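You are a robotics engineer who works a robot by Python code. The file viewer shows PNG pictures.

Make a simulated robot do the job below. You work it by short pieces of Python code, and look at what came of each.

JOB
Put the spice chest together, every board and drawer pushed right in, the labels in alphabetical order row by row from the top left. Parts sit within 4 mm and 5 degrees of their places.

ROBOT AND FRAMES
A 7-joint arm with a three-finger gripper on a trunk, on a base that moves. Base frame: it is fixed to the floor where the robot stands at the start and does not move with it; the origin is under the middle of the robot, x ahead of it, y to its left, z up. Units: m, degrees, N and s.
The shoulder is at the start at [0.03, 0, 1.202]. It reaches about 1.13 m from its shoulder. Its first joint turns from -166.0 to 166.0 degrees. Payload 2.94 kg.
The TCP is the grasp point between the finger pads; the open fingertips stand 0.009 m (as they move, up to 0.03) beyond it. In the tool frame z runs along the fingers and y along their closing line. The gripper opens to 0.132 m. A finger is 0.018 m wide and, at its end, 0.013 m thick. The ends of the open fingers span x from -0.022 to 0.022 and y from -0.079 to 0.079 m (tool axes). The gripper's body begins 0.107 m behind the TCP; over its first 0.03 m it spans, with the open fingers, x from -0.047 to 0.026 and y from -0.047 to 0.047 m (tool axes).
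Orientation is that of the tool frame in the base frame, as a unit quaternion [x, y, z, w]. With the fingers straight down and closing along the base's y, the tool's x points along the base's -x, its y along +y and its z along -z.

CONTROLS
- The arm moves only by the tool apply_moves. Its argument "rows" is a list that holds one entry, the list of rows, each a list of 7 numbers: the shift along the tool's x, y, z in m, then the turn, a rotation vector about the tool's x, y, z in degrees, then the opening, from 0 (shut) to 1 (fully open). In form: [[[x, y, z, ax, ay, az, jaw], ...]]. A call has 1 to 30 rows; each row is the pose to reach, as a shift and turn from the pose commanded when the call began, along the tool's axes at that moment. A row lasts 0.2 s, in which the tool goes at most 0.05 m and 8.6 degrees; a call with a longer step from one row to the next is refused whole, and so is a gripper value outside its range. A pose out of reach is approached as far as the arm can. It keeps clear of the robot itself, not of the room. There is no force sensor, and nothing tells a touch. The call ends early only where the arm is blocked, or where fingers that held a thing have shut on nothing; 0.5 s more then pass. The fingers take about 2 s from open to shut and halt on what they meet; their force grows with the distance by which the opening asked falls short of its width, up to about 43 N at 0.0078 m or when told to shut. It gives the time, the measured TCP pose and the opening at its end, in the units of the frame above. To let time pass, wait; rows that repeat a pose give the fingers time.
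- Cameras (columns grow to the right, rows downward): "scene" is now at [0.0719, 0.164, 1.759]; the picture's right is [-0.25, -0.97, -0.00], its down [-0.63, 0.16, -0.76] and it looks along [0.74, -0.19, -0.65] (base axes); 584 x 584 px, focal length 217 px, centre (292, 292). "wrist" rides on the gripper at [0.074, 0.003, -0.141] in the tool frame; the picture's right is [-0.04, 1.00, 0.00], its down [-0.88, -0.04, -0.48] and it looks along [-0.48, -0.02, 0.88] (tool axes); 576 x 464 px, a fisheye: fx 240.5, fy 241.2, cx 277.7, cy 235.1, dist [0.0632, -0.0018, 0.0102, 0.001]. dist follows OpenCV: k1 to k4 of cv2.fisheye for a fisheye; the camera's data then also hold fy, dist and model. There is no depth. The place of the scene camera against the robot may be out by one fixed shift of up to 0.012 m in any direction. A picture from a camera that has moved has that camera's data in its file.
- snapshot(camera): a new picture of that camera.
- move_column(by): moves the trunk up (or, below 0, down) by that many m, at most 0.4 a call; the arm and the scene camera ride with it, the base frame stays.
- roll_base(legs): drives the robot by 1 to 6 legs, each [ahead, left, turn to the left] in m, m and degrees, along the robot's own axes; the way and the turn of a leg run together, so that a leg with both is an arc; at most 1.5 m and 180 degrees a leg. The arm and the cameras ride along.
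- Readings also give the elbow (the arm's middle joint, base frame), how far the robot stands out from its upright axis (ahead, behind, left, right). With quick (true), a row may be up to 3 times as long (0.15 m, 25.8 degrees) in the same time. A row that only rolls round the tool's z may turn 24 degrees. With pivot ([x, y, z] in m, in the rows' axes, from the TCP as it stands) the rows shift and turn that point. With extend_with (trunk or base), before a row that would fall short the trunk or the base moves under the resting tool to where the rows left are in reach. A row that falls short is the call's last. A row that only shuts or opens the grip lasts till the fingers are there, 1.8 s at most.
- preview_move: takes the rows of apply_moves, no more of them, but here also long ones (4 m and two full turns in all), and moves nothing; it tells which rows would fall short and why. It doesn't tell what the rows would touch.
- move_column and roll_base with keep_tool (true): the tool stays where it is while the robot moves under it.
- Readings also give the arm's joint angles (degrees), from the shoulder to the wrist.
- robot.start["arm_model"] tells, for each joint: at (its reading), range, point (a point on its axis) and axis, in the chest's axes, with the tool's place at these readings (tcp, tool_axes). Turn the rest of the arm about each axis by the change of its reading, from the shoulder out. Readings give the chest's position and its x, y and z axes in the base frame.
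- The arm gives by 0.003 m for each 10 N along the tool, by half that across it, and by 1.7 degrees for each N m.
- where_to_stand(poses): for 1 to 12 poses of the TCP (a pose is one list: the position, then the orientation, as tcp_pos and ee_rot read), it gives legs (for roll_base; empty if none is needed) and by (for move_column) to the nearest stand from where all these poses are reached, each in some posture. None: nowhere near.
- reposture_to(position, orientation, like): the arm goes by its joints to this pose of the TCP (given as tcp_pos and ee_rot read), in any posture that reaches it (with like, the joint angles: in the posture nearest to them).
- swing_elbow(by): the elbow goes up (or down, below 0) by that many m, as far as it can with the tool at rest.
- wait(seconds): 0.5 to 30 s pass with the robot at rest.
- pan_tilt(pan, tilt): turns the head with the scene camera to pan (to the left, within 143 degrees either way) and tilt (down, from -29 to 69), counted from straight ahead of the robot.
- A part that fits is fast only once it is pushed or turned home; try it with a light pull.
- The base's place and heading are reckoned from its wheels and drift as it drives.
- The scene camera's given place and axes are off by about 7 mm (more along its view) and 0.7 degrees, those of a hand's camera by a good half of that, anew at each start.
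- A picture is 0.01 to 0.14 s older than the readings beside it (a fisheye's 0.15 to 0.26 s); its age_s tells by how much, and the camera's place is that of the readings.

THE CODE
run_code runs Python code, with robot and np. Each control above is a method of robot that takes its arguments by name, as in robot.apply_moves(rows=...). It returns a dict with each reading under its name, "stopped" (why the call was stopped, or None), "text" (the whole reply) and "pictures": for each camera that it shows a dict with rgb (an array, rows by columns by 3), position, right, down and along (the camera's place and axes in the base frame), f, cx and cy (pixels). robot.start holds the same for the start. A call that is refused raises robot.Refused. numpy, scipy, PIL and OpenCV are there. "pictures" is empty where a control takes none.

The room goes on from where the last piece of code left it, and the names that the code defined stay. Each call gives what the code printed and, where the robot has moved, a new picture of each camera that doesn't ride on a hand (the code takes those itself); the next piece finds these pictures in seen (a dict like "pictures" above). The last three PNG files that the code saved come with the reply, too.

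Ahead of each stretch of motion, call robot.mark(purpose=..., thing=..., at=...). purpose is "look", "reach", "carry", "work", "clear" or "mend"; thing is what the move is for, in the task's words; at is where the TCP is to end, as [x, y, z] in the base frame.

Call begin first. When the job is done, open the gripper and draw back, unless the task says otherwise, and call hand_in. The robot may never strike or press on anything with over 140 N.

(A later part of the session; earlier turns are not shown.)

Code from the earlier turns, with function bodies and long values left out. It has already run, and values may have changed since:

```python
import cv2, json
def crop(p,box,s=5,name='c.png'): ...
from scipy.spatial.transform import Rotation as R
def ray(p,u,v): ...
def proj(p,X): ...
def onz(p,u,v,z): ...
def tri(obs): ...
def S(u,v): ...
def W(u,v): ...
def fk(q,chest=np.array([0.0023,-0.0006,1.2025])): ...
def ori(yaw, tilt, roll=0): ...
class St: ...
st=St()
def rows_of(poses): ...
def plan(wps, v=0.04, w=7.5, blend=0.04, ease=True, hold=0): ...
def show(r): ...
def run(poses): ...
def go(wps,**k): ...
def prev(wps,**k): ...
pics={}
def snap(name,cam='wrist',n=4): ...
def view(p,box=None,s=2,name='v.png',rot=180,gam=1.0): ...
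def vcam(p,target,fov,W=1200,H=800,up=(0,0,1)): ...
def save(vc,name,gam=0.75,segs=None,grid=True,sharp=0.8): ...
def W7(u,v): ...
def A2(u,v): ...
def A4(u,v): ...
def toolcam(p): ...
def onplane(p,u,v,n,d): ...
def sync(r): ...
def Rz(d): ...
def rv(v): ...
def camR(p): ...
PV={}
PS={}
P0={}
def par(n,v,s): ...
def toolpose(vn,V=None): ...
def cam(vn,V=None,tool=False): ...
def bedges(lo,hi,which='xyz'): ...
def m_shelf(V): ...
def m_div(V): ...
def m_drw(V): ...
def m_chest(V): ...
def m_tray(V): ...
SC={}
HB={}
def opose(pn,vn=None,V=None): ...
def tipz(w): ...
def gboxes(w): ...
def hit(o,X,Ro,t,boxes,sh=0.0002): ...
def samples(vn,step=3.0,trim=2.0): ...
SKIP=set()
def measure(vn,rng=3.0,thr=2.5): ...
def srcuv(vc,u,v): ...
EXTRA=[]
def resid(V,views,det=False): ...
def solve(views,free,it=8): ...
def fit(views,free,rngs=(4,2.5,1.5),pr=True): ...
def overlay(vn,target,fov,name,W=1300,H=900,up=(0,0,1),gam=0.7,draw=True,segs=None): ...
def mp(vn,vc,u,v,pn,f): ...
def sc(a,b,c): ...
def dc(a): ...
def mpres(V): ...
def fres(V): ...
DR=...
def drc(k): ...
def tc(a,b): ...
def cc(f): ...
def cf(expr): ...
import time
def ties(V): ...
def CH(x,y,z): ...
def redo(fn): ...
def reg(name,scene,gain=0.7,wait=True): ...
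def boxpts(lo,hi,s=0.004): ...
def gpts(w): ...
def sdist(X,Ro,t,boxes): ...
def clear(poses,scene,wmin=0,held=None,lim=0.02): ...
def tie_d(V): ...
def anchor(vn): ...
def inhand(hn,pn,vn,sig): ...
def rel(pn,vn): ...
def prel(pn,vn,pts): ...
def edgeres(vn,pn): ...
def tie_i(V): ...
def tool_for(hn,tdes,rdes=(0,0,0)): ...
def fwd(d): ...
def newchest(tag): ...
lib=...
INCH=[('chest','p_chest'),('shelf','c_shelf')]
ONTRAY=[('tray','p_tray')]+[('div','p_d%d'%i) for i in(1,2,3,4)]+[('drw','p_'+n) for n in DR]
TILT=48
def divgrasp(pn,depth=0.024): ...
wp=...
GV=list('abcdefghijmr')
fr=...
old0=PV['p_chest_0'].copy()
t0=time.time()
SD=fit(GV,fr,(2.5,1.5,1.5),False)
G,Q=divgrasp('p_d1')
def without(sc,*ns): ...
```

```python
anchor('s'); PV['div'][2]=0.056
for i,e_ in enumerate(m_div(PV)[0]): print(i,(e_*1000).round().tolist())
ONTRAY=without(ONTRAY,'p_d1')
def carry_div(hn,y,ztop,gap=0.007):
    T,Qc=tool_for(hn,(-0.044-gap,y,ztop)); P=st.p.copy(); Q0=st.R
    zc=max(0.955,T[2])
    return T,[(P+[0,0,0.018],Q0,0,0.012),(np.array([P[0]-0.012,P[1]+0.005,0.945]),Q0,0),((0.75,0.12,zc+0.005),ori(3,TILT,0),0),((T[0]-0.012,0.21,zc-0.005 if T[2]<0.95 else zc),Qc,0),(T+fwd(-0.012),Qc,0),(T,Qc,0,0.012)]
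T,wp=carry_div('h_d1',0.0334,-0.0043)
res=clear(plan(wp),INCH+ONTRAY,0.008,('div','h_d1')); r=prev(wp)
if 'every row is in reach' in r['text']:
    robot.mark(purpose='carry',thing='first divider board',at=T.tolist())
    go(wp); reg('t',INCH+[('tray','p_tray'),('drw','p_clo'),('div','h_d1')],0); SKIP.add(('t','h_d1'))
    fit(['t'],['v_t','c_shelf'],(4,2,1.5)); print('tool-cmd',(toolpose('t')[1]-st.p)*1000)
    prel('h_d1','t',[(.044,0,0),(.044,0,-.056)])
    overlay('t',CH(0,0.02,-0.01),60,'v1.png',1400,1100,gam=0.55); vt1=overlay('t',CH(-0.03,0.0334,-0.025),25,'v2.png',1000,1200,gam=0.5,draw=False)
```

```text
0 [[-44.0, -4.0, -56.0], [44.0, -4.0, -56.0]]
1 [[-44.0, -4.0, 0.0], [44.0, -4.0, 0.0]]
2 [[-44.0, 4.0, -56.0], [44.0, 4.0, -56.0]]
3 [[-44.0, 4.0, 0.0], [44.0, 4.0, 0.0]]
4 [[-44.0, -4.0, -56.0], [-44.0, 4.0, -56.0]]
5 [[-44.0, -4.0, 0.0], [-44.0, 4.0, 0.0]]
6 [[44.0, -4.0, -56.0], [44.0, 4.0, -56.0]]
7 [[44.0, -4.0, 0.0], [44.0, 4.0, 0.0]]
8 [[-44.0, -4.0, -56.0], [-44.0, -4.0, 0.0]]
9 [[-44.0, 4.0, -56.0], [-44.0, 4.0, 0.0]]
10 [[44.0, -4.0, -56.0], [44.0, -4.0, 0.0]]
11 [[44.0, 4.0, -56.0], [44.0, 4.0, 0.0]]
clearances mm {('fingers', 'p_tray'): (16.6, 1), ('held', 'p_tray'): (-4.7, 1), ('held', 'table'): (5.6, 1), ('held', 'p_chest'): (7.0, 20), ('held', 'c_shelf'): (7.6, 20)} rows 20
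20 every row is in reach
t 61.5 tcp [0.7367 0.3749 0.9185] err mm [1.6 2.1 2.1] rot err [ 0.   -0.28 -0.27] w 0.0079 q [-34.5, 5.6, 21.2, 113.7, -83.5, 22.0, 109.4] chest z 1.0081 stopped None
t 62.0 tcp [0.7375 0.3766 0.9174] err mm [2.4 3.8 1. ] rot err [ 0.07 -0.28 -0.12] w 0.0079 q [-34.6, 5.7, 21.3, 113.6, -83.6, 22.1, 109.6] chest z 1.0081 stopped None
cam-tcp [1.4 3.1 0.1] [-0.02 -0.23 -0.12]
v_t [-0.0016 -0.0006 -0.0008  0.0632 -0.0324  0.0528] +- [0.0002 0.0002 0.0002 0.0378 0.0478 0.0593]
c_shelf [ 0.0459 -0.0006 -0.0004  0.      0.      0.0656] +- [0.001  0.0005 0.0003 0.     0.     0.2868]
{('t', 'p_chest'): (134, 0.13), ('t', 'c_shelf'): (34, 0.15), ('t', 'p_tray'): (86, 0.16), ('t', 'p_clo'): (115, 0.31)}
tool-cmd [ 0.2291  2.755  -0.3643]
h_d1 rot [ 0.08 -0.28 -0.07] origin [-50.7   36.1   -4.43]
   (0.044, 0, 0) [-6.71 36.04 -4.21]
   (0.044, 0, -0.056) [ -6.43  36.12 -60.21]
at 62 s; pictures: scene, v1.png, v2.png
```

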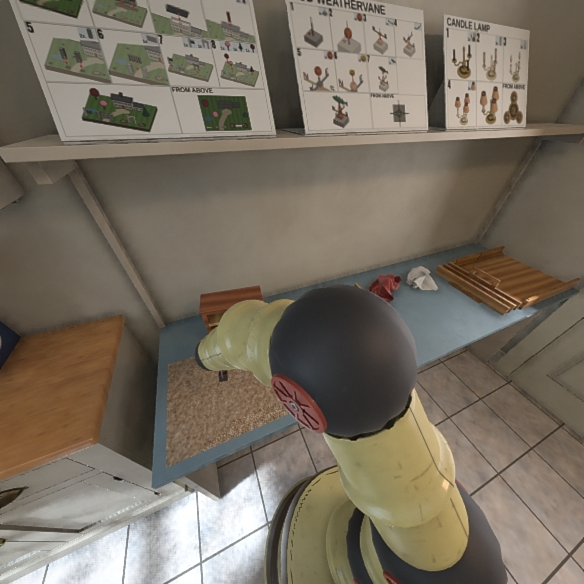

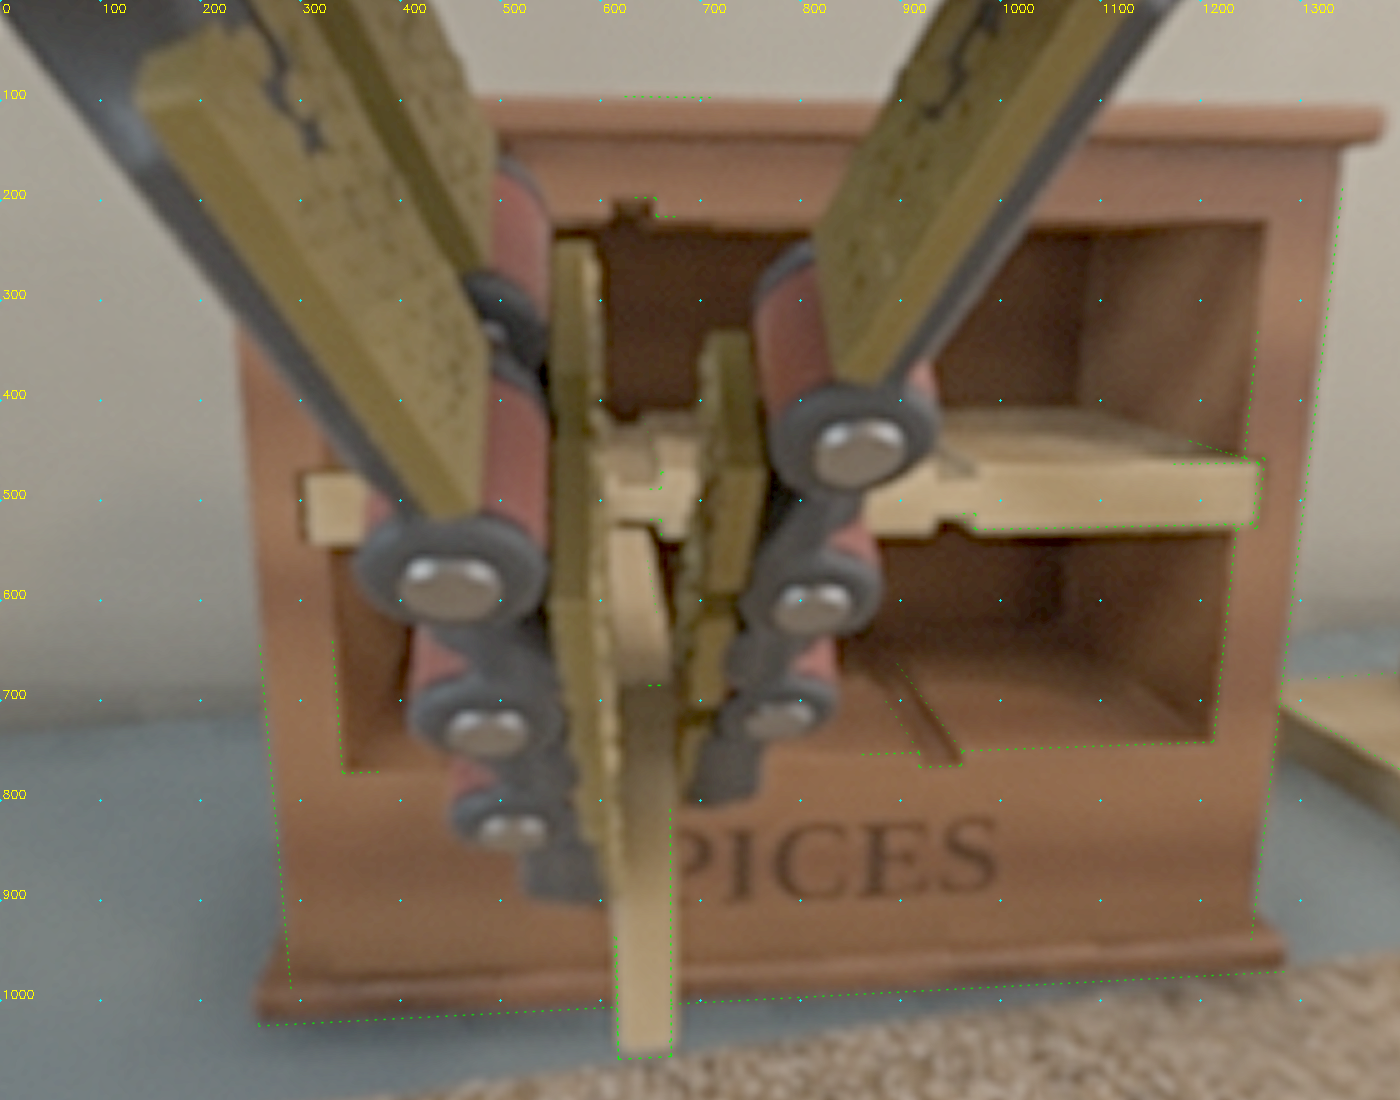

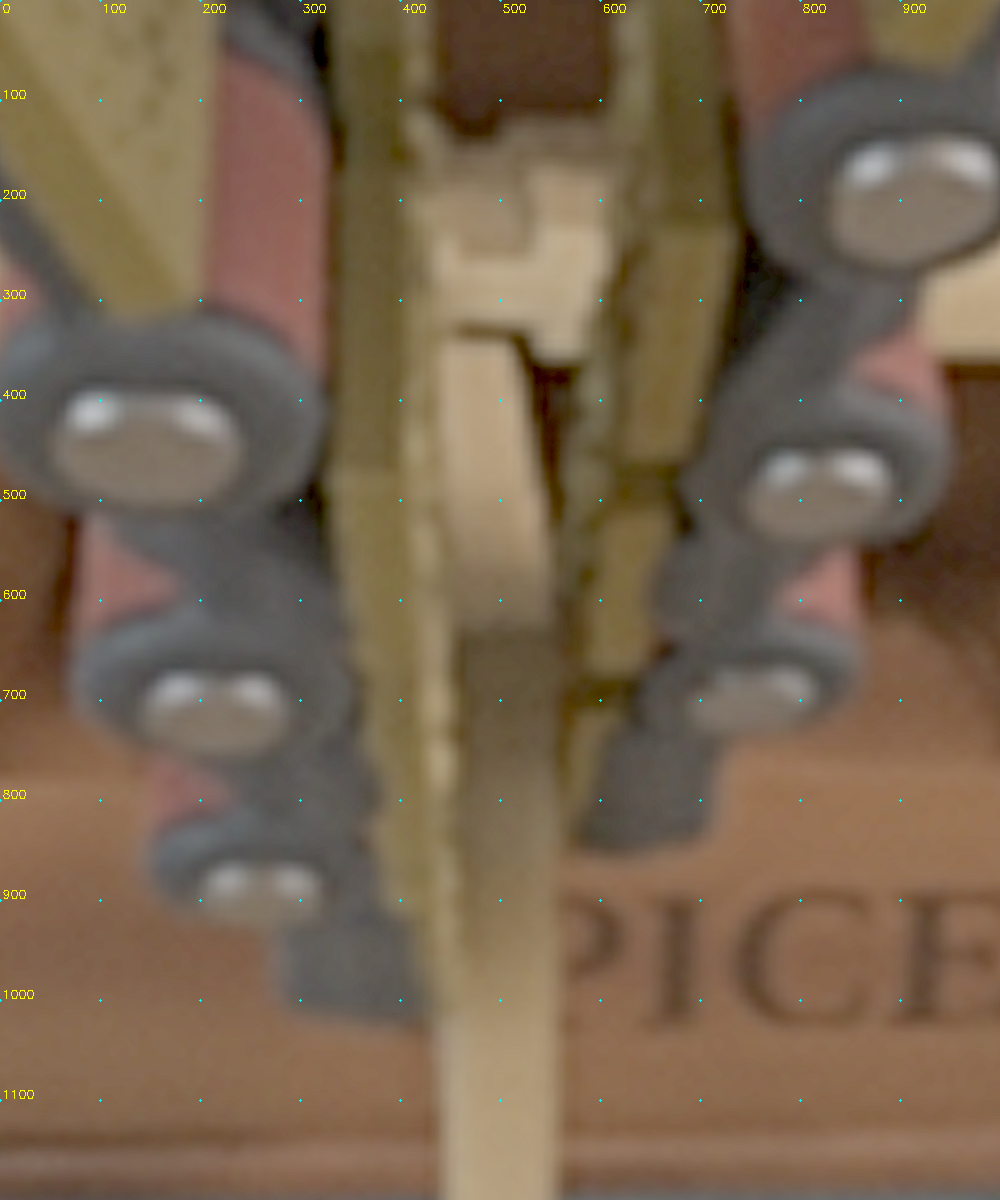

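```python
vv=vcam(cam('t'),CH(0,0.02,-0.01),60,1400,1100)
polys=[[(-200,-260),(300,-260),(400,0),(500,140),(548,215),(552,240),(598,240),(604,420),(610,720),(620,900),(525,895),(520,865),(452,835),(452,770),(408,725),(415,640),(358,580),(380,470),(0,10)],[(1100,-260),(950,0),(818,225),(760,280),(752,335),(702,332),(685,560),(676,800),(752,800),(762,750),(835,705),(825,665),(885,605),(870,520),(935,440),(928,340),(1165,0),(1350,-260)]]
def mkmask(vv,polys,dil=2):
    M=np.zeros((464,576),np.uint8)
    for pl in polys: cv2.fillPoly(M,[np.round([srcuv(vv,*x) for x in pl]).astype(np.int32)],1)
    return cv2.dilate(M,cv2.getStructuringElement(cv2.MORPH_ELLIPSE,(2*dil+1,2*dil+1)))>0
MASKS={0.008:mkmask(vv,polys)}
lib=lib.replace("occ.append((*toolpose(vn),gboxes(pics[vn].get('w',0.132))))","w_=pics[vn].get('w',0.132); mk=[M for k,M in MASKS.items() if abs(k-w_)<0.0015]; occ.append((*toolpose(vn),gboxes(w_)[4:5] if mk else gboxes(w_)))")
lib=lib.replace("            if not ok.any(): continue\n","            if mk: ok&=~mk[0][np.clip(uv[:,1].round().astype(int),0,463),np.clip(uv[:,0].round().astype(int),0,575)]\n            if not ok.any(): continue\n"); redo('samples')
SKIP.discard(('t','h_d1')); SKIP|={('div',0),('div',2),('div',6),('div',10),('div',11)}
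P0['div']=PV['div'].copy(); PS['div']=np.array([0,0,0.002]); PV['div'][1]=0.0079
SC['s']=[x if x[1]!='p_d1' else ('div','h_d1') for x in SC['s']]
P0['h_d1'][1]=0; PS['h_d1']=np.array([.0004,.0004,.0002,.5,.2,.4])
fit(['t'],['v_t','c_shelf','h_d1','div'],(2.5,1.5,1.5))
prel('h_d1','t',[(.044,0,0),(.044,0,-PV['div'][2])]); edgeres('t','h_d1'); edgeres('t','c_shelf'); edgeres('t','p_chest')
measure('s',1.5); edgeres('s','h_d1')
overlay('t',CH(0,0.02,-0.01),60,'v1.png',1400,1100,gam=0.55); vt1=overlay('t',CH(-0.03,0.0334,-0.025),25,'v2.png',1000,1200,gam=0.5)
```

```text
v_t [-0.0018 -0.0006 -0.0008  0.0582 -0.0571  0.0633] +- [0.0002 0.0002 0.0001 0.03   0.0472 0.0564]
c_shelf [ 0.0462 -0.0007 -0.0002  0.      0.      0.0352] +- [0.0007 0.0002 0.0002 0.     0.     0.2532]
h_d1 [ 0.0483 -0.     -0.0035  0.3743 -0.2975 -0.007 ] +- [0.0004 0.0002 0.0002 0.2901 0.1899 0.2488]
div [0.0879 0.0079 0.0548] +- [0.     0.     0.0005]
{('t', 'p_chest'): (215, 0.14), ('t', 'c_shelf'): (74, 0.18), ('t', 'p_tray'): (85, 0.15), ('t', 'p_clo'): (118, 0.33), ('t', 'h_d1'): (39, 0.14)}
h_d1 rot [ 0.27 -0.26  0.01] origin [-50.84  35.72  -4.31]
   (0.044, 0, 0) [-6.84 35.72 -4.1 ]
   (0.044, 0, np.float64(-0.05475271637218142)) [ -6.59  35.98 -58.85]
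1 [[-44, -4, 0], [44, -4, 0]] 9 du,dv [ 0.03 -0.01] sd 0.1 w 1.0
4 [[-44, -4, -55], [-44, 4, -55]] 3 du,dv [-0.   -0.05] sd 0.14 w 1.0
5 [[-44, -4, 0], [-44, 4, 0]] 2 du,dv [0.02 0.65] sd 0.19 w 0.77
7 [[44, -4, 0], [44, 4, 0]] 1 du,dv [-0. -0.] sd 0.0 w 1.0
8 [[-44, -4, -55], [-44, -4, 0]] 15 du,dv [-0.16  0.  ] sd 0.15 w 0.95
9 [[-44, 4, -55], [-44, 4, 0]] 9 du,dv [ 0.2  -0.01] sd 0.25 w 1.0
1 [[-44, -100, 7], [44, -100, 7]] 8 du,dv [ 0.18 -0.49] sd 0.25 w 0.76
2 [[-44, -38, -7], [44, -38, -7]] 1 du,dv [-0.31  0.41] sd 0.0 w 1.0
3 [[-44, -38, 7], [44, -38, 7]] 2 du,dv [ 0.08 -0.14] sd 0.06 w 0.52
4 [[-44, -100, -7], [-44, -38, -7]] 16 du,dv [-0.   -0.13] sd 0.09 w 1.0
5 [[-44, -100, 7], [-44, -38, 7]] 17 du,dv [-0.    0.15] sd 0.23 w 1.0
10 [[-44, 29, -7], [44, 29, -7]] 1 du,dv [-0.18  0.05] sd 0.0 w 1.0
11 [[-44, 29, 7], [44, 29, 7]] 3 du,dv [-0.5   0.17] sd 0.59 w 0.67
12 [[-44, -29, -7], [-44, 29, -7]] 3 du,dv [-0.   -0.06] sd 0.02 w 1.0
13 [[-44, -29, 7], [-44, 29, 7]] 1 du,dv [0.01 0.39] sd 0.0 w 1.0
20 [[-44, 38, -7], [-44, 100, -7]] 2 du,dv [-0.   -0.08] sd 0.06 w 1.0
21 [[-44, 38, 7], [-44, 100, 7]] 3 du,dv [-0.   -0.06] sd 0.07 w 1.0
24 [[-44, -100, -7], [-44, -100, 7]] 3 du,dv [-0.1  -0.01] sd 0.15 w 1.0
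25 [[-44, 100, -7], [-44, 100, 7]] 4 du,dv [-0.05  0.  ] sd 0.04 w 1.0
28 [[-44, 29, 3], [-44, 38, 3]] 3 du,dv [0.01 0.42] sd 0.04 w 1.0
31 [[-44, 29, -3], [-44, 38, -3]] 3 du,dv [0.01 0.31] sd 0.13 w 1.0
34 [[-44, -38, 3], [-44, -29, 3]] 2 du,dv [0.   0.39] sd 0.12 w 1.0
37 [[-44, -38, -3], [-44, -29, -3]] 2 du,dv [-0.01 -0.42] sd 0.03 w 1.0
0 [[0, -96, 57], [0, -38, 57]] 14 du,dv [ 0.   -0.07] sd 0.22 w 1.0
1 [[0, -29, 57], [0, 29, 57]] 8 du,dv [-0.   -0.19] sd 0.56 w 1.0
2 [[0, 38, 57], [0, 96, 57]] 3 du,dv [0.01 0.19] sd 0.05 w 1.0
3 [[0, 96, 8], [0, 96, 57]] 4 du,dv [-0.41  0.04] sd 0.47 w 0.97
4 [[0, 29, 61], [0, 38, 61]] 3 du,dv [0.   0.12] sd 0.03 w 1.0
10 [[0, 96, -8], [0, 96, -57]] 14 du,dv [-0.17  0.02] sd 0.09 w 1.0
18 [[0, -96, -57], [0, -38, -57]] 15 du,dv [0.02 0.29] sd 0.32 w 0.81
19 [[0, -29, -57], [0, 29, -57]] 7 du,dv [0.02 0.4 ] sd 0.28 w 0.67
20 [[0, 38, -57], [0, 96, -57]] 6 du,dv [-0.   -0.02] sd 0.12 w 0.79
21 [[0, -96, 8], [0, -96, 57]] 14 du,dv [0.08 0.01] sd 0.09 w 1.0
23 [[0, -96, 8], [88, -96, 8]] 8 du,dv [ 0.17 -0.48] sd 0.28 w 0.7
24 [[0, -29, -57], [88, -29, -57]] 5 du,dv [ 0.2  -0.13] sd 0.32 w 0.65
28 [[0, -96, -8], [0, -96, -57]] 13 du,dv [0.07 0.01] sd 0.1 w 1.0
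29 [[0, -38, -61], [0, -29, -61]] 2 du,dv [-0.   -0.07] sd 0.03 w 0.95
30 [[0, -96, -8], [88, -96, -8]] 1 du,dv [ 0.12 -0.24] sd 0.0 w 1.0
31 [[0, -38, -57], [88, -38, -57]] 5 du,dv [-0.07  0.05] sd 0.38 w 0.83
35 [[0, -101, -8], [0, -101, 8]] 4 du,dv [0.93 0.1 ] sd 0.14 w 1.0
36 [[0, -111, -108], [0, -111, 72]] 48 du,dv [0.1  0.01] sd 0.16 w 0.98
37 [[0, 111, -108], [0, 111, 72]] 41 du,dv [-0.02  0.  ] sd 0.17 w 0.95
1 [[-44, -4, 0], [44, -4, 0]] 9 du,dv [-0.12  0.02] sd 0.29 w 1.0
5 [[-44, -4, 0], [-44, 4, 0]] 3 du,dv [0.02 0.65] sd 0.29 w 0.92
7 [[44, -4, 0], [44, 4, 0]] 1 du,dv [-0.   -0.03] sd 0.0 w 0.71
8 [[-44, -4, -55], [-44, -4, 0]] 2 du,dv [ 1.   -0.01] sd 0.23 w 0.31
at 62 s; pictures: v1.png, v2.png
```

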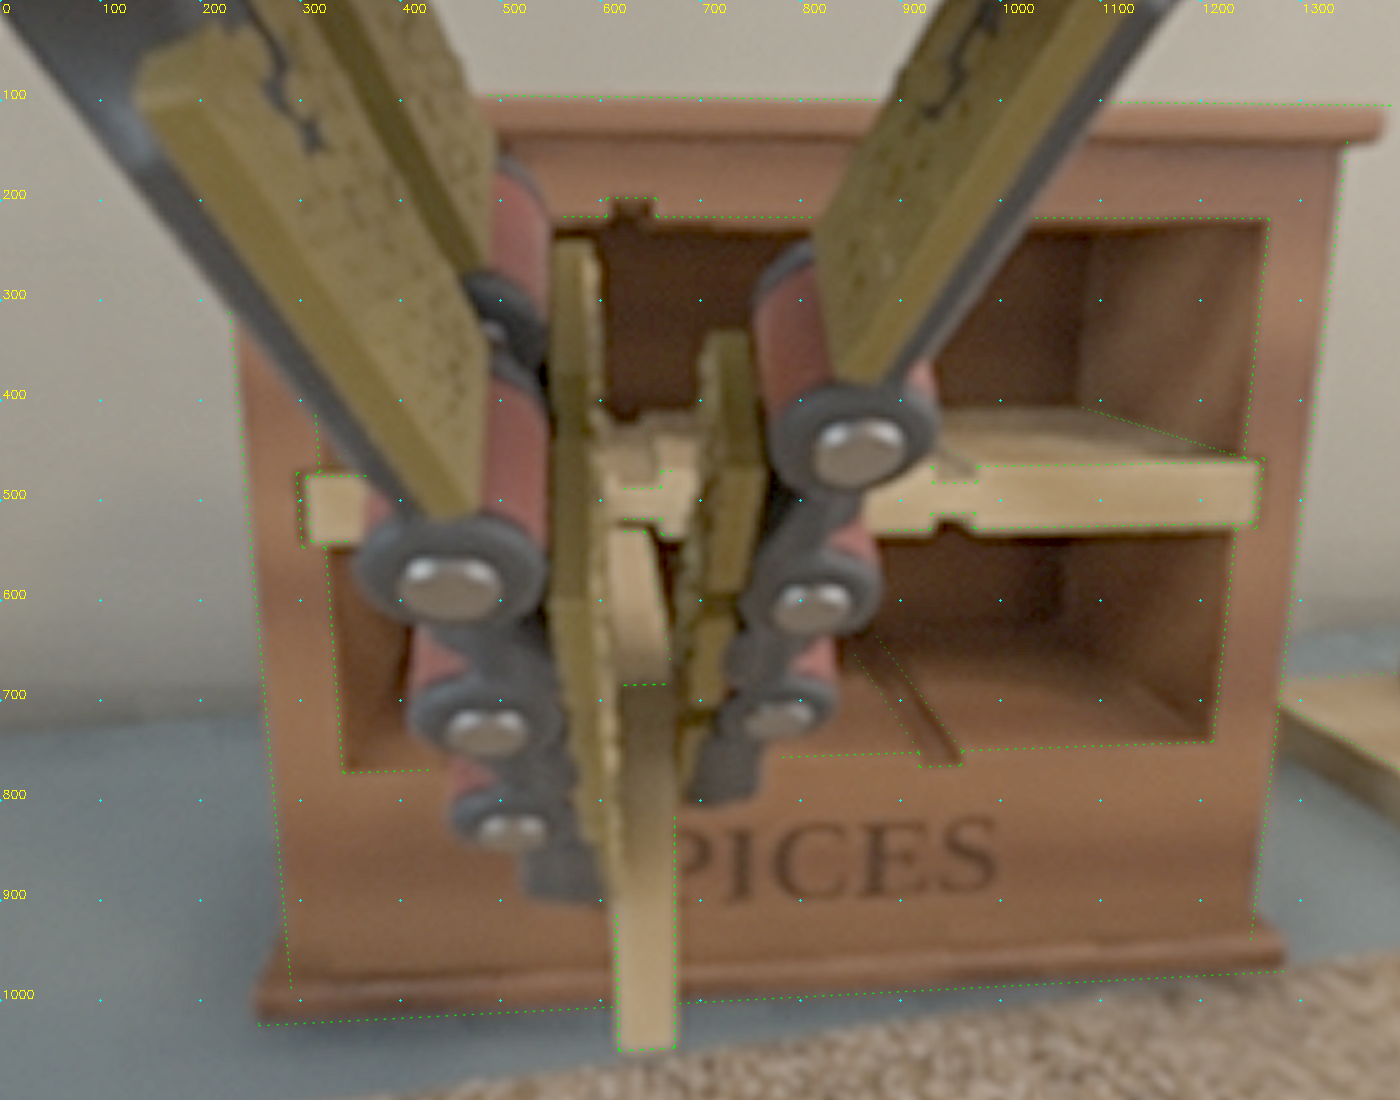

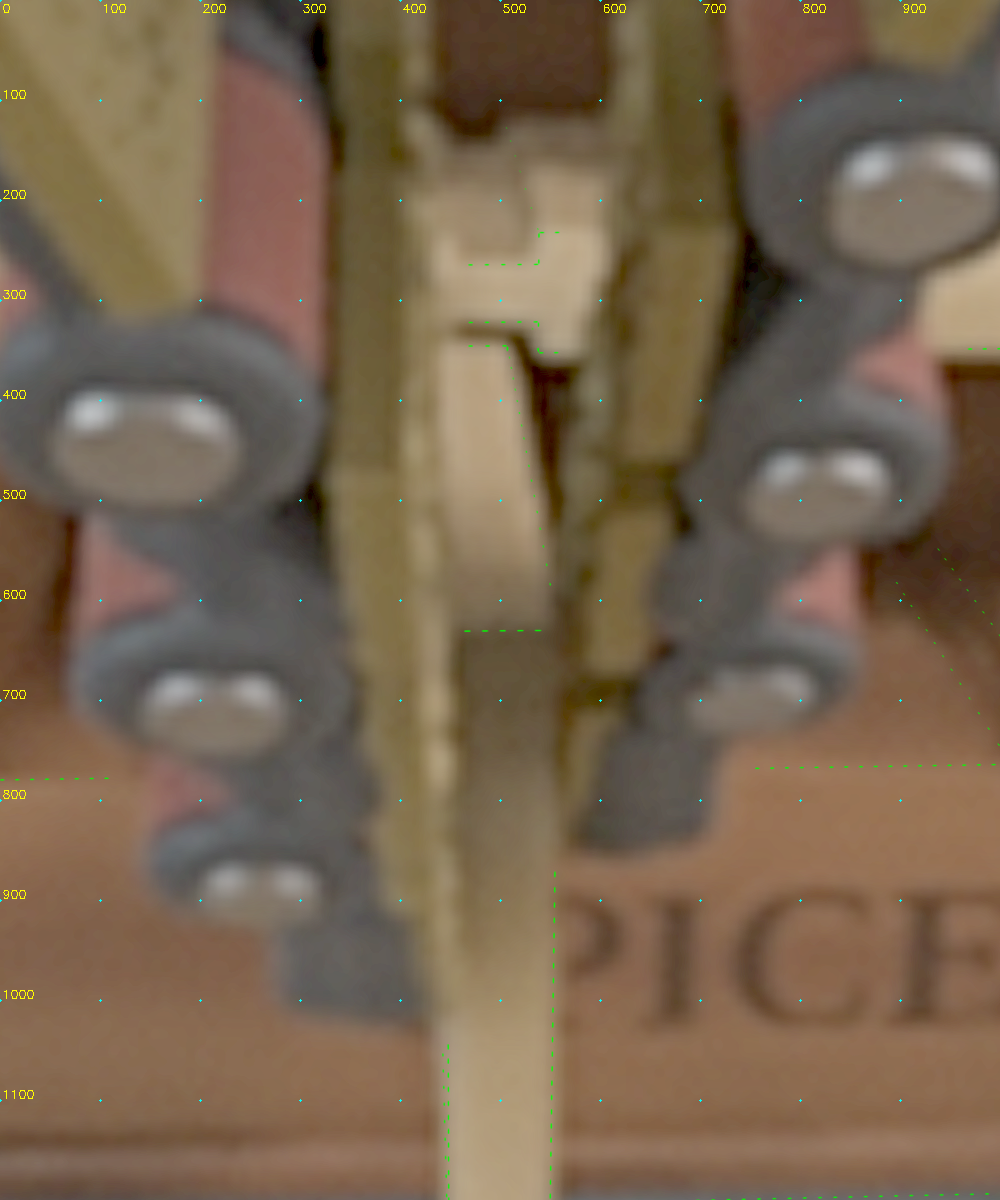

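```python
PV['div'][2]=0.055; P0['div']=PV['div'].copy()
anchor('t')
def dpose(hn,x,y,z): T,Q=tool_for(hn,(x-0.044,y,z)); return (T,Q,0)
robot.mark(purpose='work',thing='first divider board',at=dpose('h_d1',0.048,0.0332,-0.0046)[0].tolist())
run([dpose('h_d1',x,0.0332,-0.0046) for x in(-0.005,-0.003,-0.001,0.0015,0.004)])
reg('u',SC['t'],0); fit(['u'],['v_u'],(3,2,1.5)); print('tool-cmd',(toolpose('u')[1]-st.p)*1000)
prel('h_d1','u',[(.044,0,0),(.044,0,-.055)]); edgeres('u','h_d1')
overlay('u',CH(0,0.02,-0.01),60,'v1.png',1400,1100,gam=0.55);
```

```text
t 63.9 tcp [0.7487 0.3712 0.9159] err mm [ 2.7 -2.1 -0.1] rot err [0.14 0.23 0.26] w 0.0079 q [-33.3, 6.7, 20.7, 112.8, -82.9, 21.0, 107.4] chest z 1.0081 stopped None
t 64.4 tcp [0.7487 0.3711 0.9159] err mm [ 2.7 -2.2 -0.1] rot err [0.14 0.23 0.26] w 0.0079 q [-33.2, 6.7, 20.7, 112.8, -83.0, 20.9, 107.5] chest z 1.0089 stopped None
cam-tcp [ 1.9 -1.4 -0.6] [0.09 0.16 0.25]
v_u [-0.0021  0.0007  0.0002  0.0867 -0.1619  0.1337] +- [0.0002 0.0001 0.0001 0.027  0.0457 0.0579]
{('u', 'p_chest'): (230, 0.13), ('u', 'c_shelf'): (81, 0.2), ('u', 'p_tray'): (90, 0.15), ('u', 'p_clo'): (104, 0.39), ('u', 'h_d1'): (38, 0.18)}
tool-cmd [ 0.1494 -0.9966 -0.2111]
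h_d1 rot [0.2  0.03 0.39] origin [-39.87  32.54  -4.83]
   (0.044, 0, 0) [ 4.13 32.84 -4.85]
   (0.044, 0, -0.055) [  4.1   33.03 -59.85]
1 [[-44, -4, 0], [44, -4, 0]] 8 du,dv [ 0.05 -0.01] sd 0.11 w 1.0
4 [[-44, -4, -55], [-44, 4, -55]] 3 du,dv [0.01 0.29] sd 0.03 w 1.0
5 [[-44, -4, 0], [-44, 4, 0]] 3 du,dv [0.02 0.67] sd 0.39 w 0.7
8 [[-44, -4, -55], [-44, -4, 0]] 15 du,dv [-0.12  0.  ] sd 0.25 w 0.95
9 [[-44, 4, -55], [-44, 4, 0]] 9 du,dv [ 0.36 -0.01] sd 0.21 w 1.0
at 64 s; pictures: scene, v1.png
```

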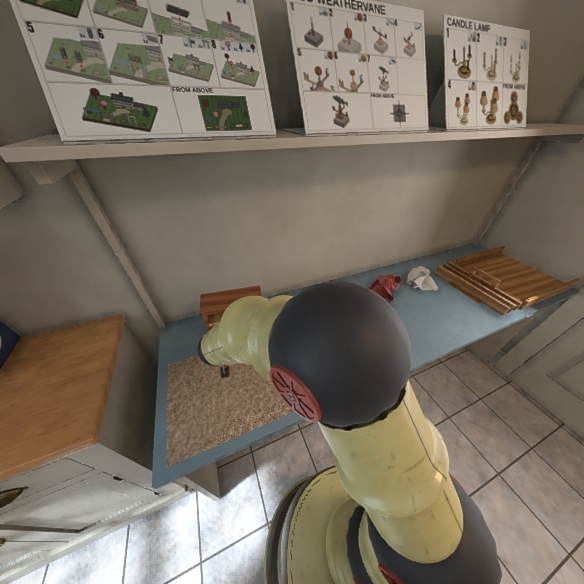

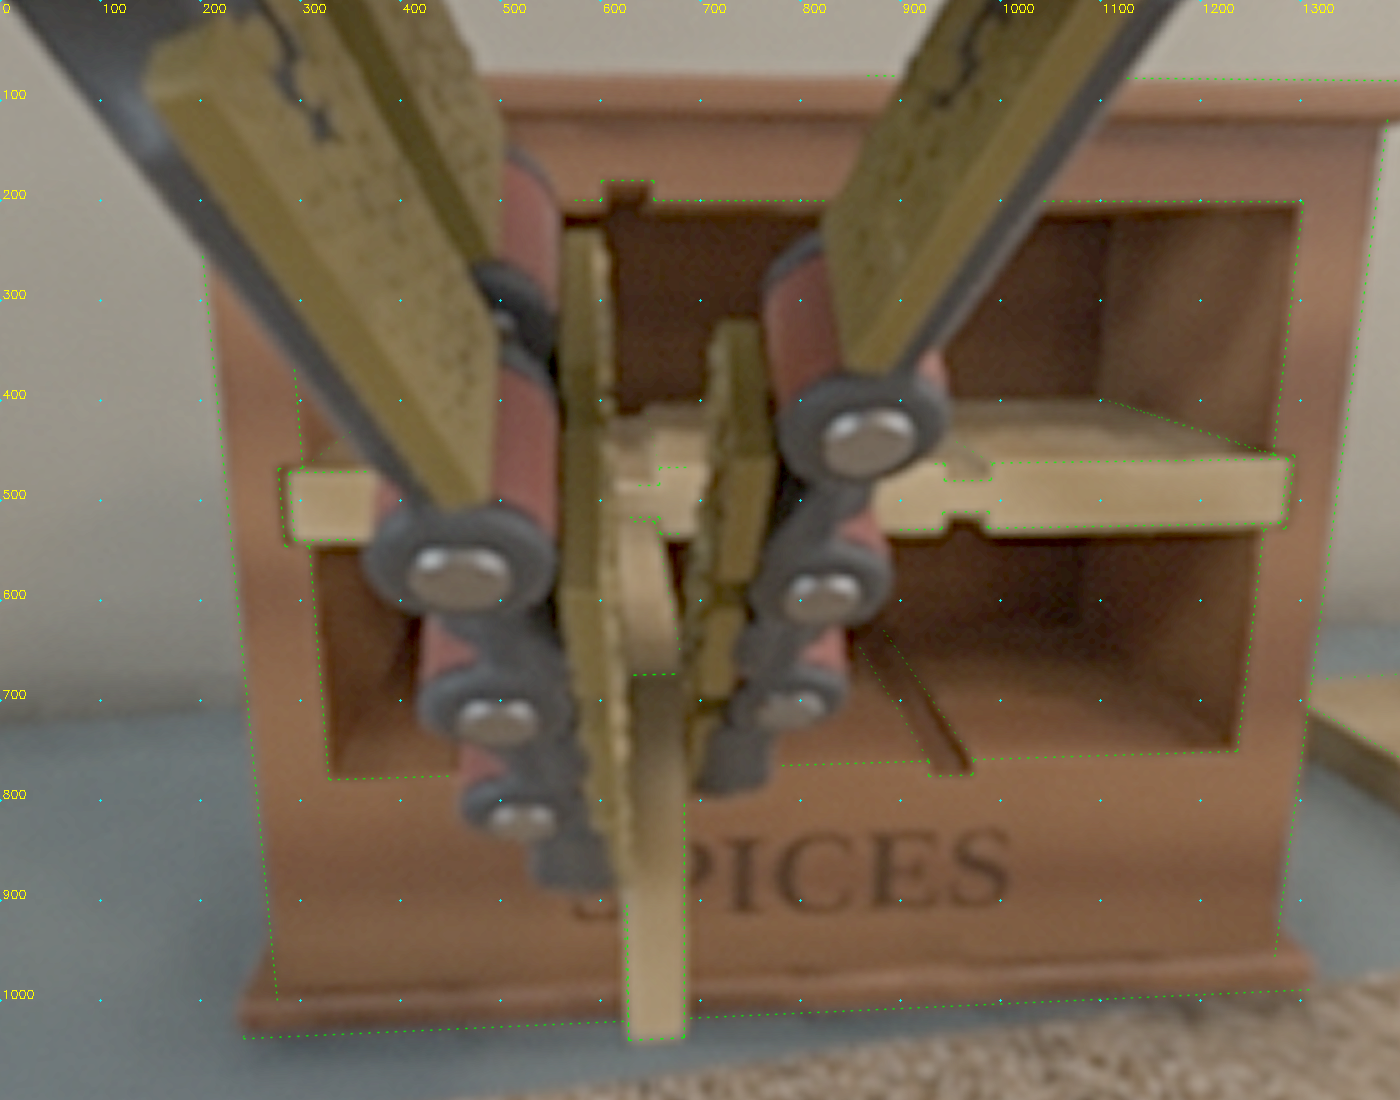

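```python
anchor('u')
T,Q,_=dpose('h_d1',0.049,0.0332,-0.0048)
ps=plan([(T,Q,0,0.011)]); res=clear(ps,INCH,0.008)
run(ps); reg('v',SC['t'],0); fit(['v'],['v_v'],(3,2,1.5)); print('tool-cmd',(toolpose('v')[1]-st.p)*1000)
prel('h_d1','v',[(.044,0,0),(.044,0,-.055)]); edgeres('v','h_d1')
overlay('v',CH(0,0.02,-0.01),70,'v1.png',1400,1100,gam=0.55);
```

```text
clearances mm {('fingers', 'c_shelf'): (10.1, 6)} rows 6
t 65.8 tcp [0.7922 0.3728 0.9161] err mm [ 1.2 -1.3  0.3] rot err [-0.13  0.12 -0.33] w 0.0079 q [-30.7, 12.1, 17.9, 108.2, -78.5, 20.0, 101.0] chest z 1.0089 stopped None
t 66.3 tcp [0.7922 0.3727 0.9161] err mm [ 1.2 -1.4  0.3] rot err [-0.06  0.12 -0.18] w 0.0079 q [-30.7, 12.0, 18.0, 108.2, -78.8, 20.0, 101.2] chest z 1.0089 stopped None
cam-tcp [ 0.9 -1.   0.6] [ 0.1   0.09 -0.15]
v_v [-0.0015  0.0009 -0.0006  0.0324 -0.1168  0.0666] +- [0.0001 0.0001 0.0001 0.0249 0.0469 0.0596]
{('v', 'p_chest'): (320, 0.11), ('v', 'c_shelf'): (114, 0.29), ('v', 'p_tray'): (77, 0.11), ('v', 'p_clo'): (61, 0.37), ('v', 'h_d1'): (34, 0.29)}
tool-cmd [-0.4866 -0.2681 -0.1013]
h_d1 rot [ 0.07 -0.01 -0.09] origin [ 4.51 32.87 -4.89]
   (0.044, 0, 0) [48.51 32.79 -4.88]
   (0.044, 0, -0.055) [ 48.52  32.86 -59.88]
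1 [[-44, -4, 0], [44, -4, 0]] 4 du,dv [ 0.03 -0.01] sd 0.23 w 0.98
4 [[-44, -4, -55], [-44, 4, -55]] 3 du,dv [0.01 0.29] sd 0.09 w 1.0
5 [[-44, -4, 0], [-44, 4, 0]] 3 du,dv [0.03 0.78] sd 0.27 w 0.66
8 [[-44, -4, -55], [-44, -4, 0]] 15 du,dv [-0.06  0.  ] sd 0.2 w 1.0
9 [[-44, 4, -55], [-44, 4, 0]] 9 du,dv [ 0.35 -0.01] sd 0.39 w 1.0
at 66 s; pictures: scene, v1.png
```

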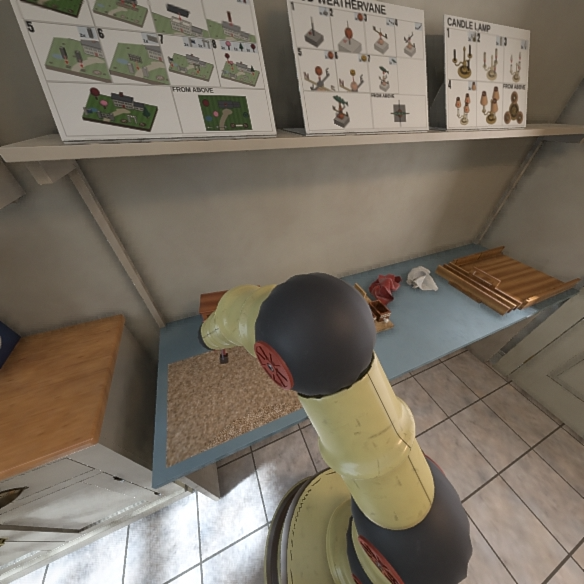

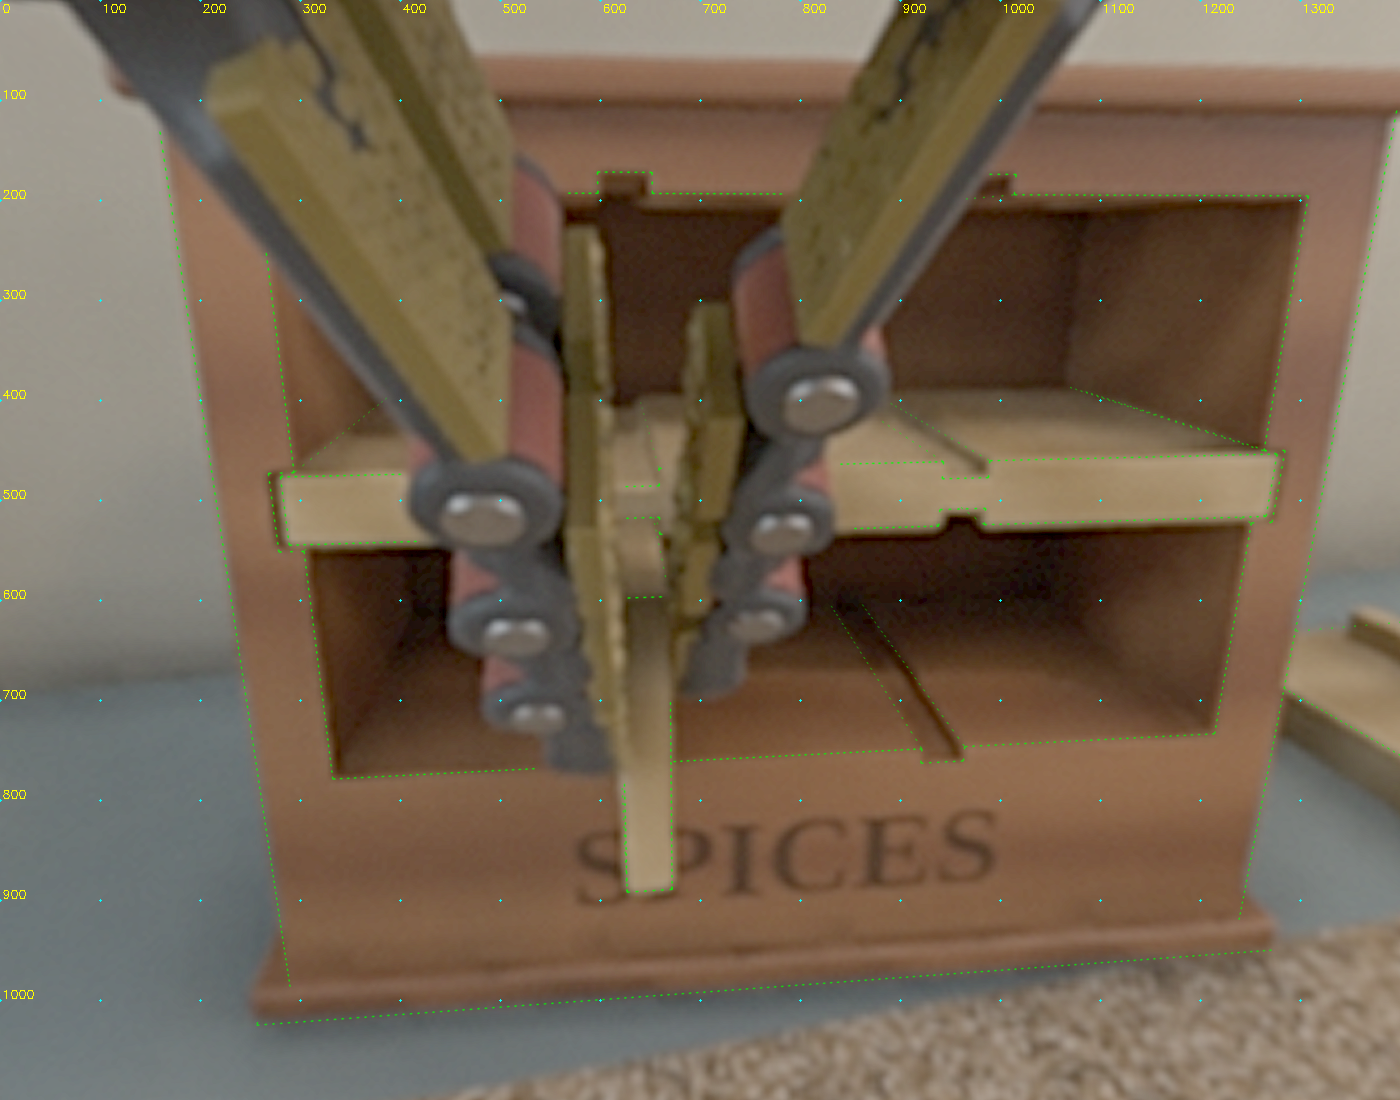

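```python
JD=0.15
def tip_at(x,y,z,Q,tip): return CH(x,y,z)-Q.apply(tip)
def push_div(y,zm,xf,name,xend=0.0025):
    Q=ori(PV['p_chest'][5],TILT,0); tip=np.array([-0.021,JD*0.066+0.004,0.029]); P=st.p.copy()
    E=tip_at(xend,y,zm,Q,tip)
    robot.mark(purpose='work',thing=name,at=E.tolist())
    first=[(P,st.R,JD)]; st.jaw=JD
    wp=[(tip_at(xf-0.008,y+tip[1],zm+0.008,Q,tip),Q,JD,0.018),(tip_at(xf-0.008,y,zm,Q,tip),Q,JD,0.01),(tip_at(xf-0.001,y,zm,Q,tip),Q,JD,0.006),(tip_at(-0.004,y,zm,Q,tip),Q,JD,0.011),(E,Q,JD,0.004)]
    return first+plan(wp)
par('c_d1',[0.0045,0.033,-0.0055,0,0,0],np.array([.004,.0007,.0004,0,0,0]))
anchor('v'); ps=push_div(0.033,-0.033,-0.0395,'first divider board')
res=clear(ps[:6],INCH+[('div','c_d1')]); res=clear(ps,INCH)
run(ps)
PV['c_d1'][0]=P0['c_d1'][0]=0.044; INCH.append(('div','c_d1'))
reg('w',INCH+[('tray','p_tray'),('drw','p_clo')],0); fit(['w'],['v_w','c_d1'],(3,2,1.5)); print('tool-cmd',(toolpose('w')[1]-st.p)*1000)
vw_=overlay('w',CH(0,0.02,-0.01),80,'v1.png',1400,1100,gam=0.55);
```

```text
clearances mm {('fingers', 'c_shelf'): (9.8, 1), ('fingers', 'c_d1'): (4.5, 6)} rows 6
clearances mm {('fingers', 'c_shelf'): (9.8, 1), ('fingers', 'p_chest'): (15.7, 13)} rows 13
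t 69.8 tcp [0.8018 0.357  0.8916] err mm [-0.3 -3.2  0.2] rot err [-0.33  0.16 -0.13] w 0.0196 q [-28.8, 11.1, 24.4, 105.0, -86.8, 18.6, 108.1] chest z 1.0088 stopped None
t 70.4 tcp [0.8022 0.3569 0.8916] err mm [ 0.1 -3.3  0.2] rot err [-0.33  0.16 -0.13] w 0.0196 q [-28.8, 11.1, 24.4, 105.0, -86.8, 18.5, 108.1] chest z 1.0088 stopped None
cam-tcp [-0.4 -1.9 -0.8] [-0.27  0.21 -0.15]
v_w [-0.0029  0.0006  0.0002  0.0663 -0.1888  0.1317] +- [0.0001 0.0001 0.0001 0.0279 0.049  0.0617]
c_d1 [ 0.044   0.033  -0.0055  0.      0.      0.    ] +- [0.004  0.0007 0.0004 0.     0.     0.    ]
{('w', 'p_chest'): (197, 0.11), ('w', 'c_shelf'): (48, 0.19), ('w', 'p_tray'): (85, 0.14), ('w', 'p_clo'): (57, 0.42)}
tool-cmd [-3.0493 -1.8253 -0.1623]
at 70 s; pictures: scene, v1.png
```

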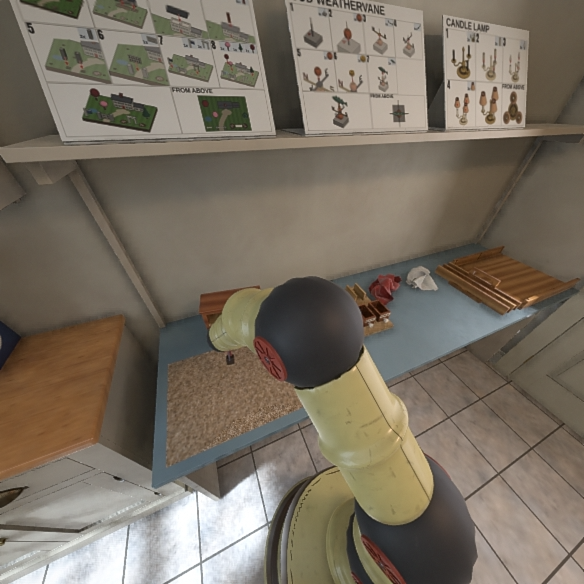

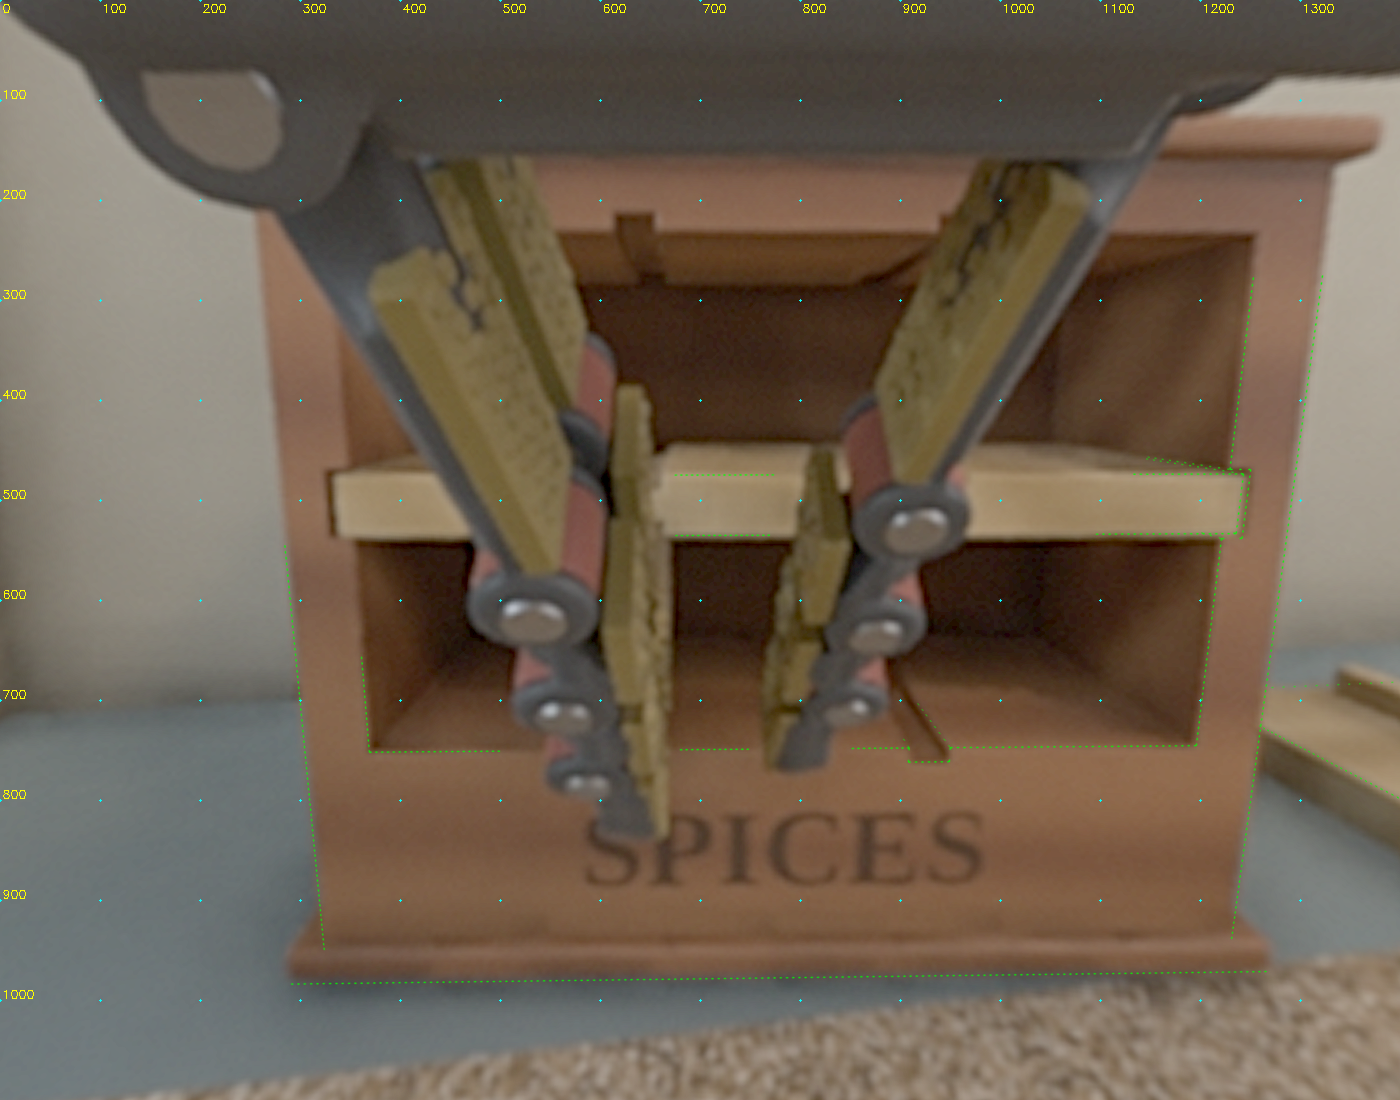

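```python
def H4(p,Q): M=np.eye(4); M[:3,:3]=Q.as_matrix() if isinstance(Q,R) else Q; M[:3,3]=p; return M
def A4_(vn): Rt,tt=toolpose(vn); return H4(tt,Rt)
X={'s':A4_('s')}; X['r']=X['s']@np.linalg.inv(H4(*pics['s']['cmd']))@A4_('r')
for p_,n_ in zip('stuv','tuvw'): X[n_]=X[p_]@np.linalg.inv(A4_(p_))@H4(*pics[n_]['cmd'])
for n_ in X: pics[n_]['cmd']=(X[n_][:3,3].copy(),R.from_matrix(X[n_][:3,:3]))
st.p,st.R=pics['w']['cmd'][0].copy(),pics['w']['cmd'][1]
def off(*vns):
    dp=np.mean([toolpose(v)[1]-pics[v]['cmd'][0] for v in vns],0); dr=np.mean([(R.from_matrix(toolpose(v)[0])*pics[v]['cmd'][1].inv()).as_rotvec(degrees=True) for v in vns],0); return dp,dr
for n_ in 'rstuvw': o=off(n_); print(n_,(o[0]*1000).round(2),o[1].round(2))
def cor(w,o): return (np.array(w[0])-o[0],R.from_rotvec(-o[1],degrees=True)*w[1])+tuple(w[2:])
def to_div(pn,o):
    G,Q=divgrasp(pn); pre=G+Q.apply([0,0,-0.04]); P=st.p
    wp=[(P+fwd(-0.025)+[0,-0.004,0.008],st.R,JD,0.025),((0.775,0.20,max(0.945,P[2])),ori(3,TILT,0),JD)]
    wp+=[cor(w,o) for w in [(pre+Q.apply([0,0.035,-0.04]),Q,JD),(pre+Q.apply([0,0,-0.012]),Q,JD,0.03),(G,Q,JD,0.018)]]
    return wp
wp=to_div('p_d2',off('s')); res=clear(plan(wp)[1:],INCH+ONTRAY); r=prev(wp)
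```

```text
r [ 0.68  0.51 -0.29] [ 0.22 -0.32 -0.07]
s [0. 0. 0.] [0. 0. 0.]
t [ 0.03  2.83 -0.32] [ 0.08 -0.31 -0.06]
u [ 0.18  1.83 -0.48] [ 0.27 -0.28  0.33]
v [-0.32  1.81 -0.36] [ 0.34 -0.29  0.23]
w [-3.19  0.18 -0.54] [ 0.11 -0.29  0.22]
clearances mm {('fingers', 'c_d1'): (8.6, 1), ('fingers', 'p_nut'): (19.4, 15), ('fingers', 'p_d2'): (5.9, 17), ('fingers', 'p_d3'): (14.9, 19), ('fingers', 'p_tray'): (12.7, 19)} rows 19
20 every row is in reach
at 70 s; pictures: scene
```

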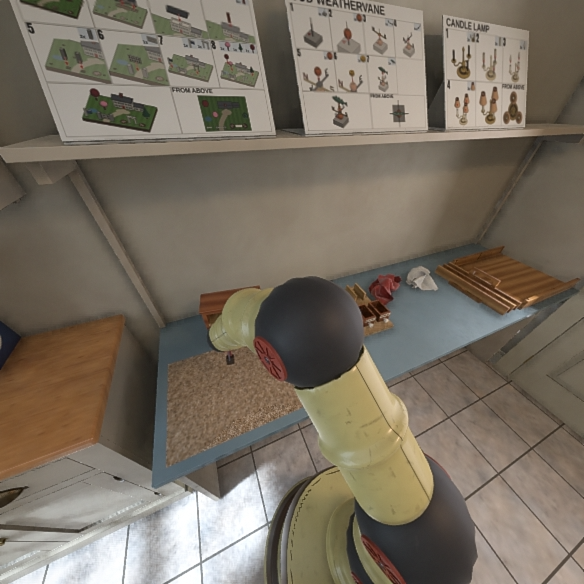

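```python
def grab_div(i,o,name):
    pn='p_d%d'%i; wp=to_div(pn,o)
    robot.mark(purpose='reach',thing=name,at=wp[-1][0].tolist())
    r=go(wp); e=np.array(r['tcp_pos'])-divgrasp(pn)[0]
    assert not r['stopped'] and np.abs(e).max()<0.0045,e
    run([(st.p,st.R,0.0)])
    vn='g%d'%i; reg(vn,list(ONTRAY),0); SKIP.add((vn,pn)); fit([vn],['v_'+vn],(4,2,1.5)); print('off',off(vn))
    hn='h_d%d'%i; HB[hn]=HB['h_d1']; inhand(hn,pn,vn,[.0004,.0004,.0002,.5,.2,.4]); P0[hn][[1,3,5]]=PV['h_d1'][[1,3,5]]; PV[hn]=P0[hn].copy()
    overlay(vn,st.p+[0.02,0,-0.01],60,'v1.png',1200,900)
grab_div(2,off('s'),'second divider board')
```

```text
t 75.6 tcp [ 0.9078 -0.1815  0.8679] err mm [ 1.8 -0.8  1.4] rot err [ 0.2  -0.12 -0.23] w 0.0196 q [29.9, 26.5, 22.6, 84.1, -112.6, -25.6, 86.6] chest z 1.0074 stopped None
t 76.8 tcp [ 0.9081 -0.1812  0.8679] err mm [ 2.1 -0.5  1.4] rot err [ 0.27 -0.12 -0.08] w 0.0081 q [29.9, 26.6, 22.5, 84.1, -112.8, -25.6, 86.8] chest z 1.0074 stopped None
t 77.3 tcp [ 0.9081 -0.1812  0.8679] err mm [ 2.1 -0.5  1.4] rot err [ 0.27 -0.12 -0.08] w 0.0081 q [29.9, 26.6, 22.5, 84.1, -112.8, -25.6, 86.8] chest z 1.0074 stopped None
cam-tcp [ 1.5 -0.1  1.1] [ 0.35 -0.06 -0.31]
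v_g2 [-0.0012  0.0011 -0.0007 -0.0741 -0.0025 -0.0112] +- [0.0001 0.     0.     0.01   0.0222 0.0188]
{('g2', 'p_tray'): (121, 0.13), ('g2', 'p_d3'): (52, 0.35), ('g2', 'p_d4'): (67, 0.21), ('g2', 'p_pep'): (3, 0.34), ('g2', 'p_mac'): (133, 0.33), ('g2', 'p_nut'): (344, 0.28), ('g2', 'p_all'): (397, 0.38), ('g2', 'p_gin'): (189, 0.21)}
off (array([0.0005, 0.0008, 0.0005]), array([ 0.2433, -0.0879, -0.2291]))
h_d2 [ 0.0468 -0.0006 -0.0044 -0.2319  0.1146  0.2291]
at 77 s; pictures: scene, v1.png
```

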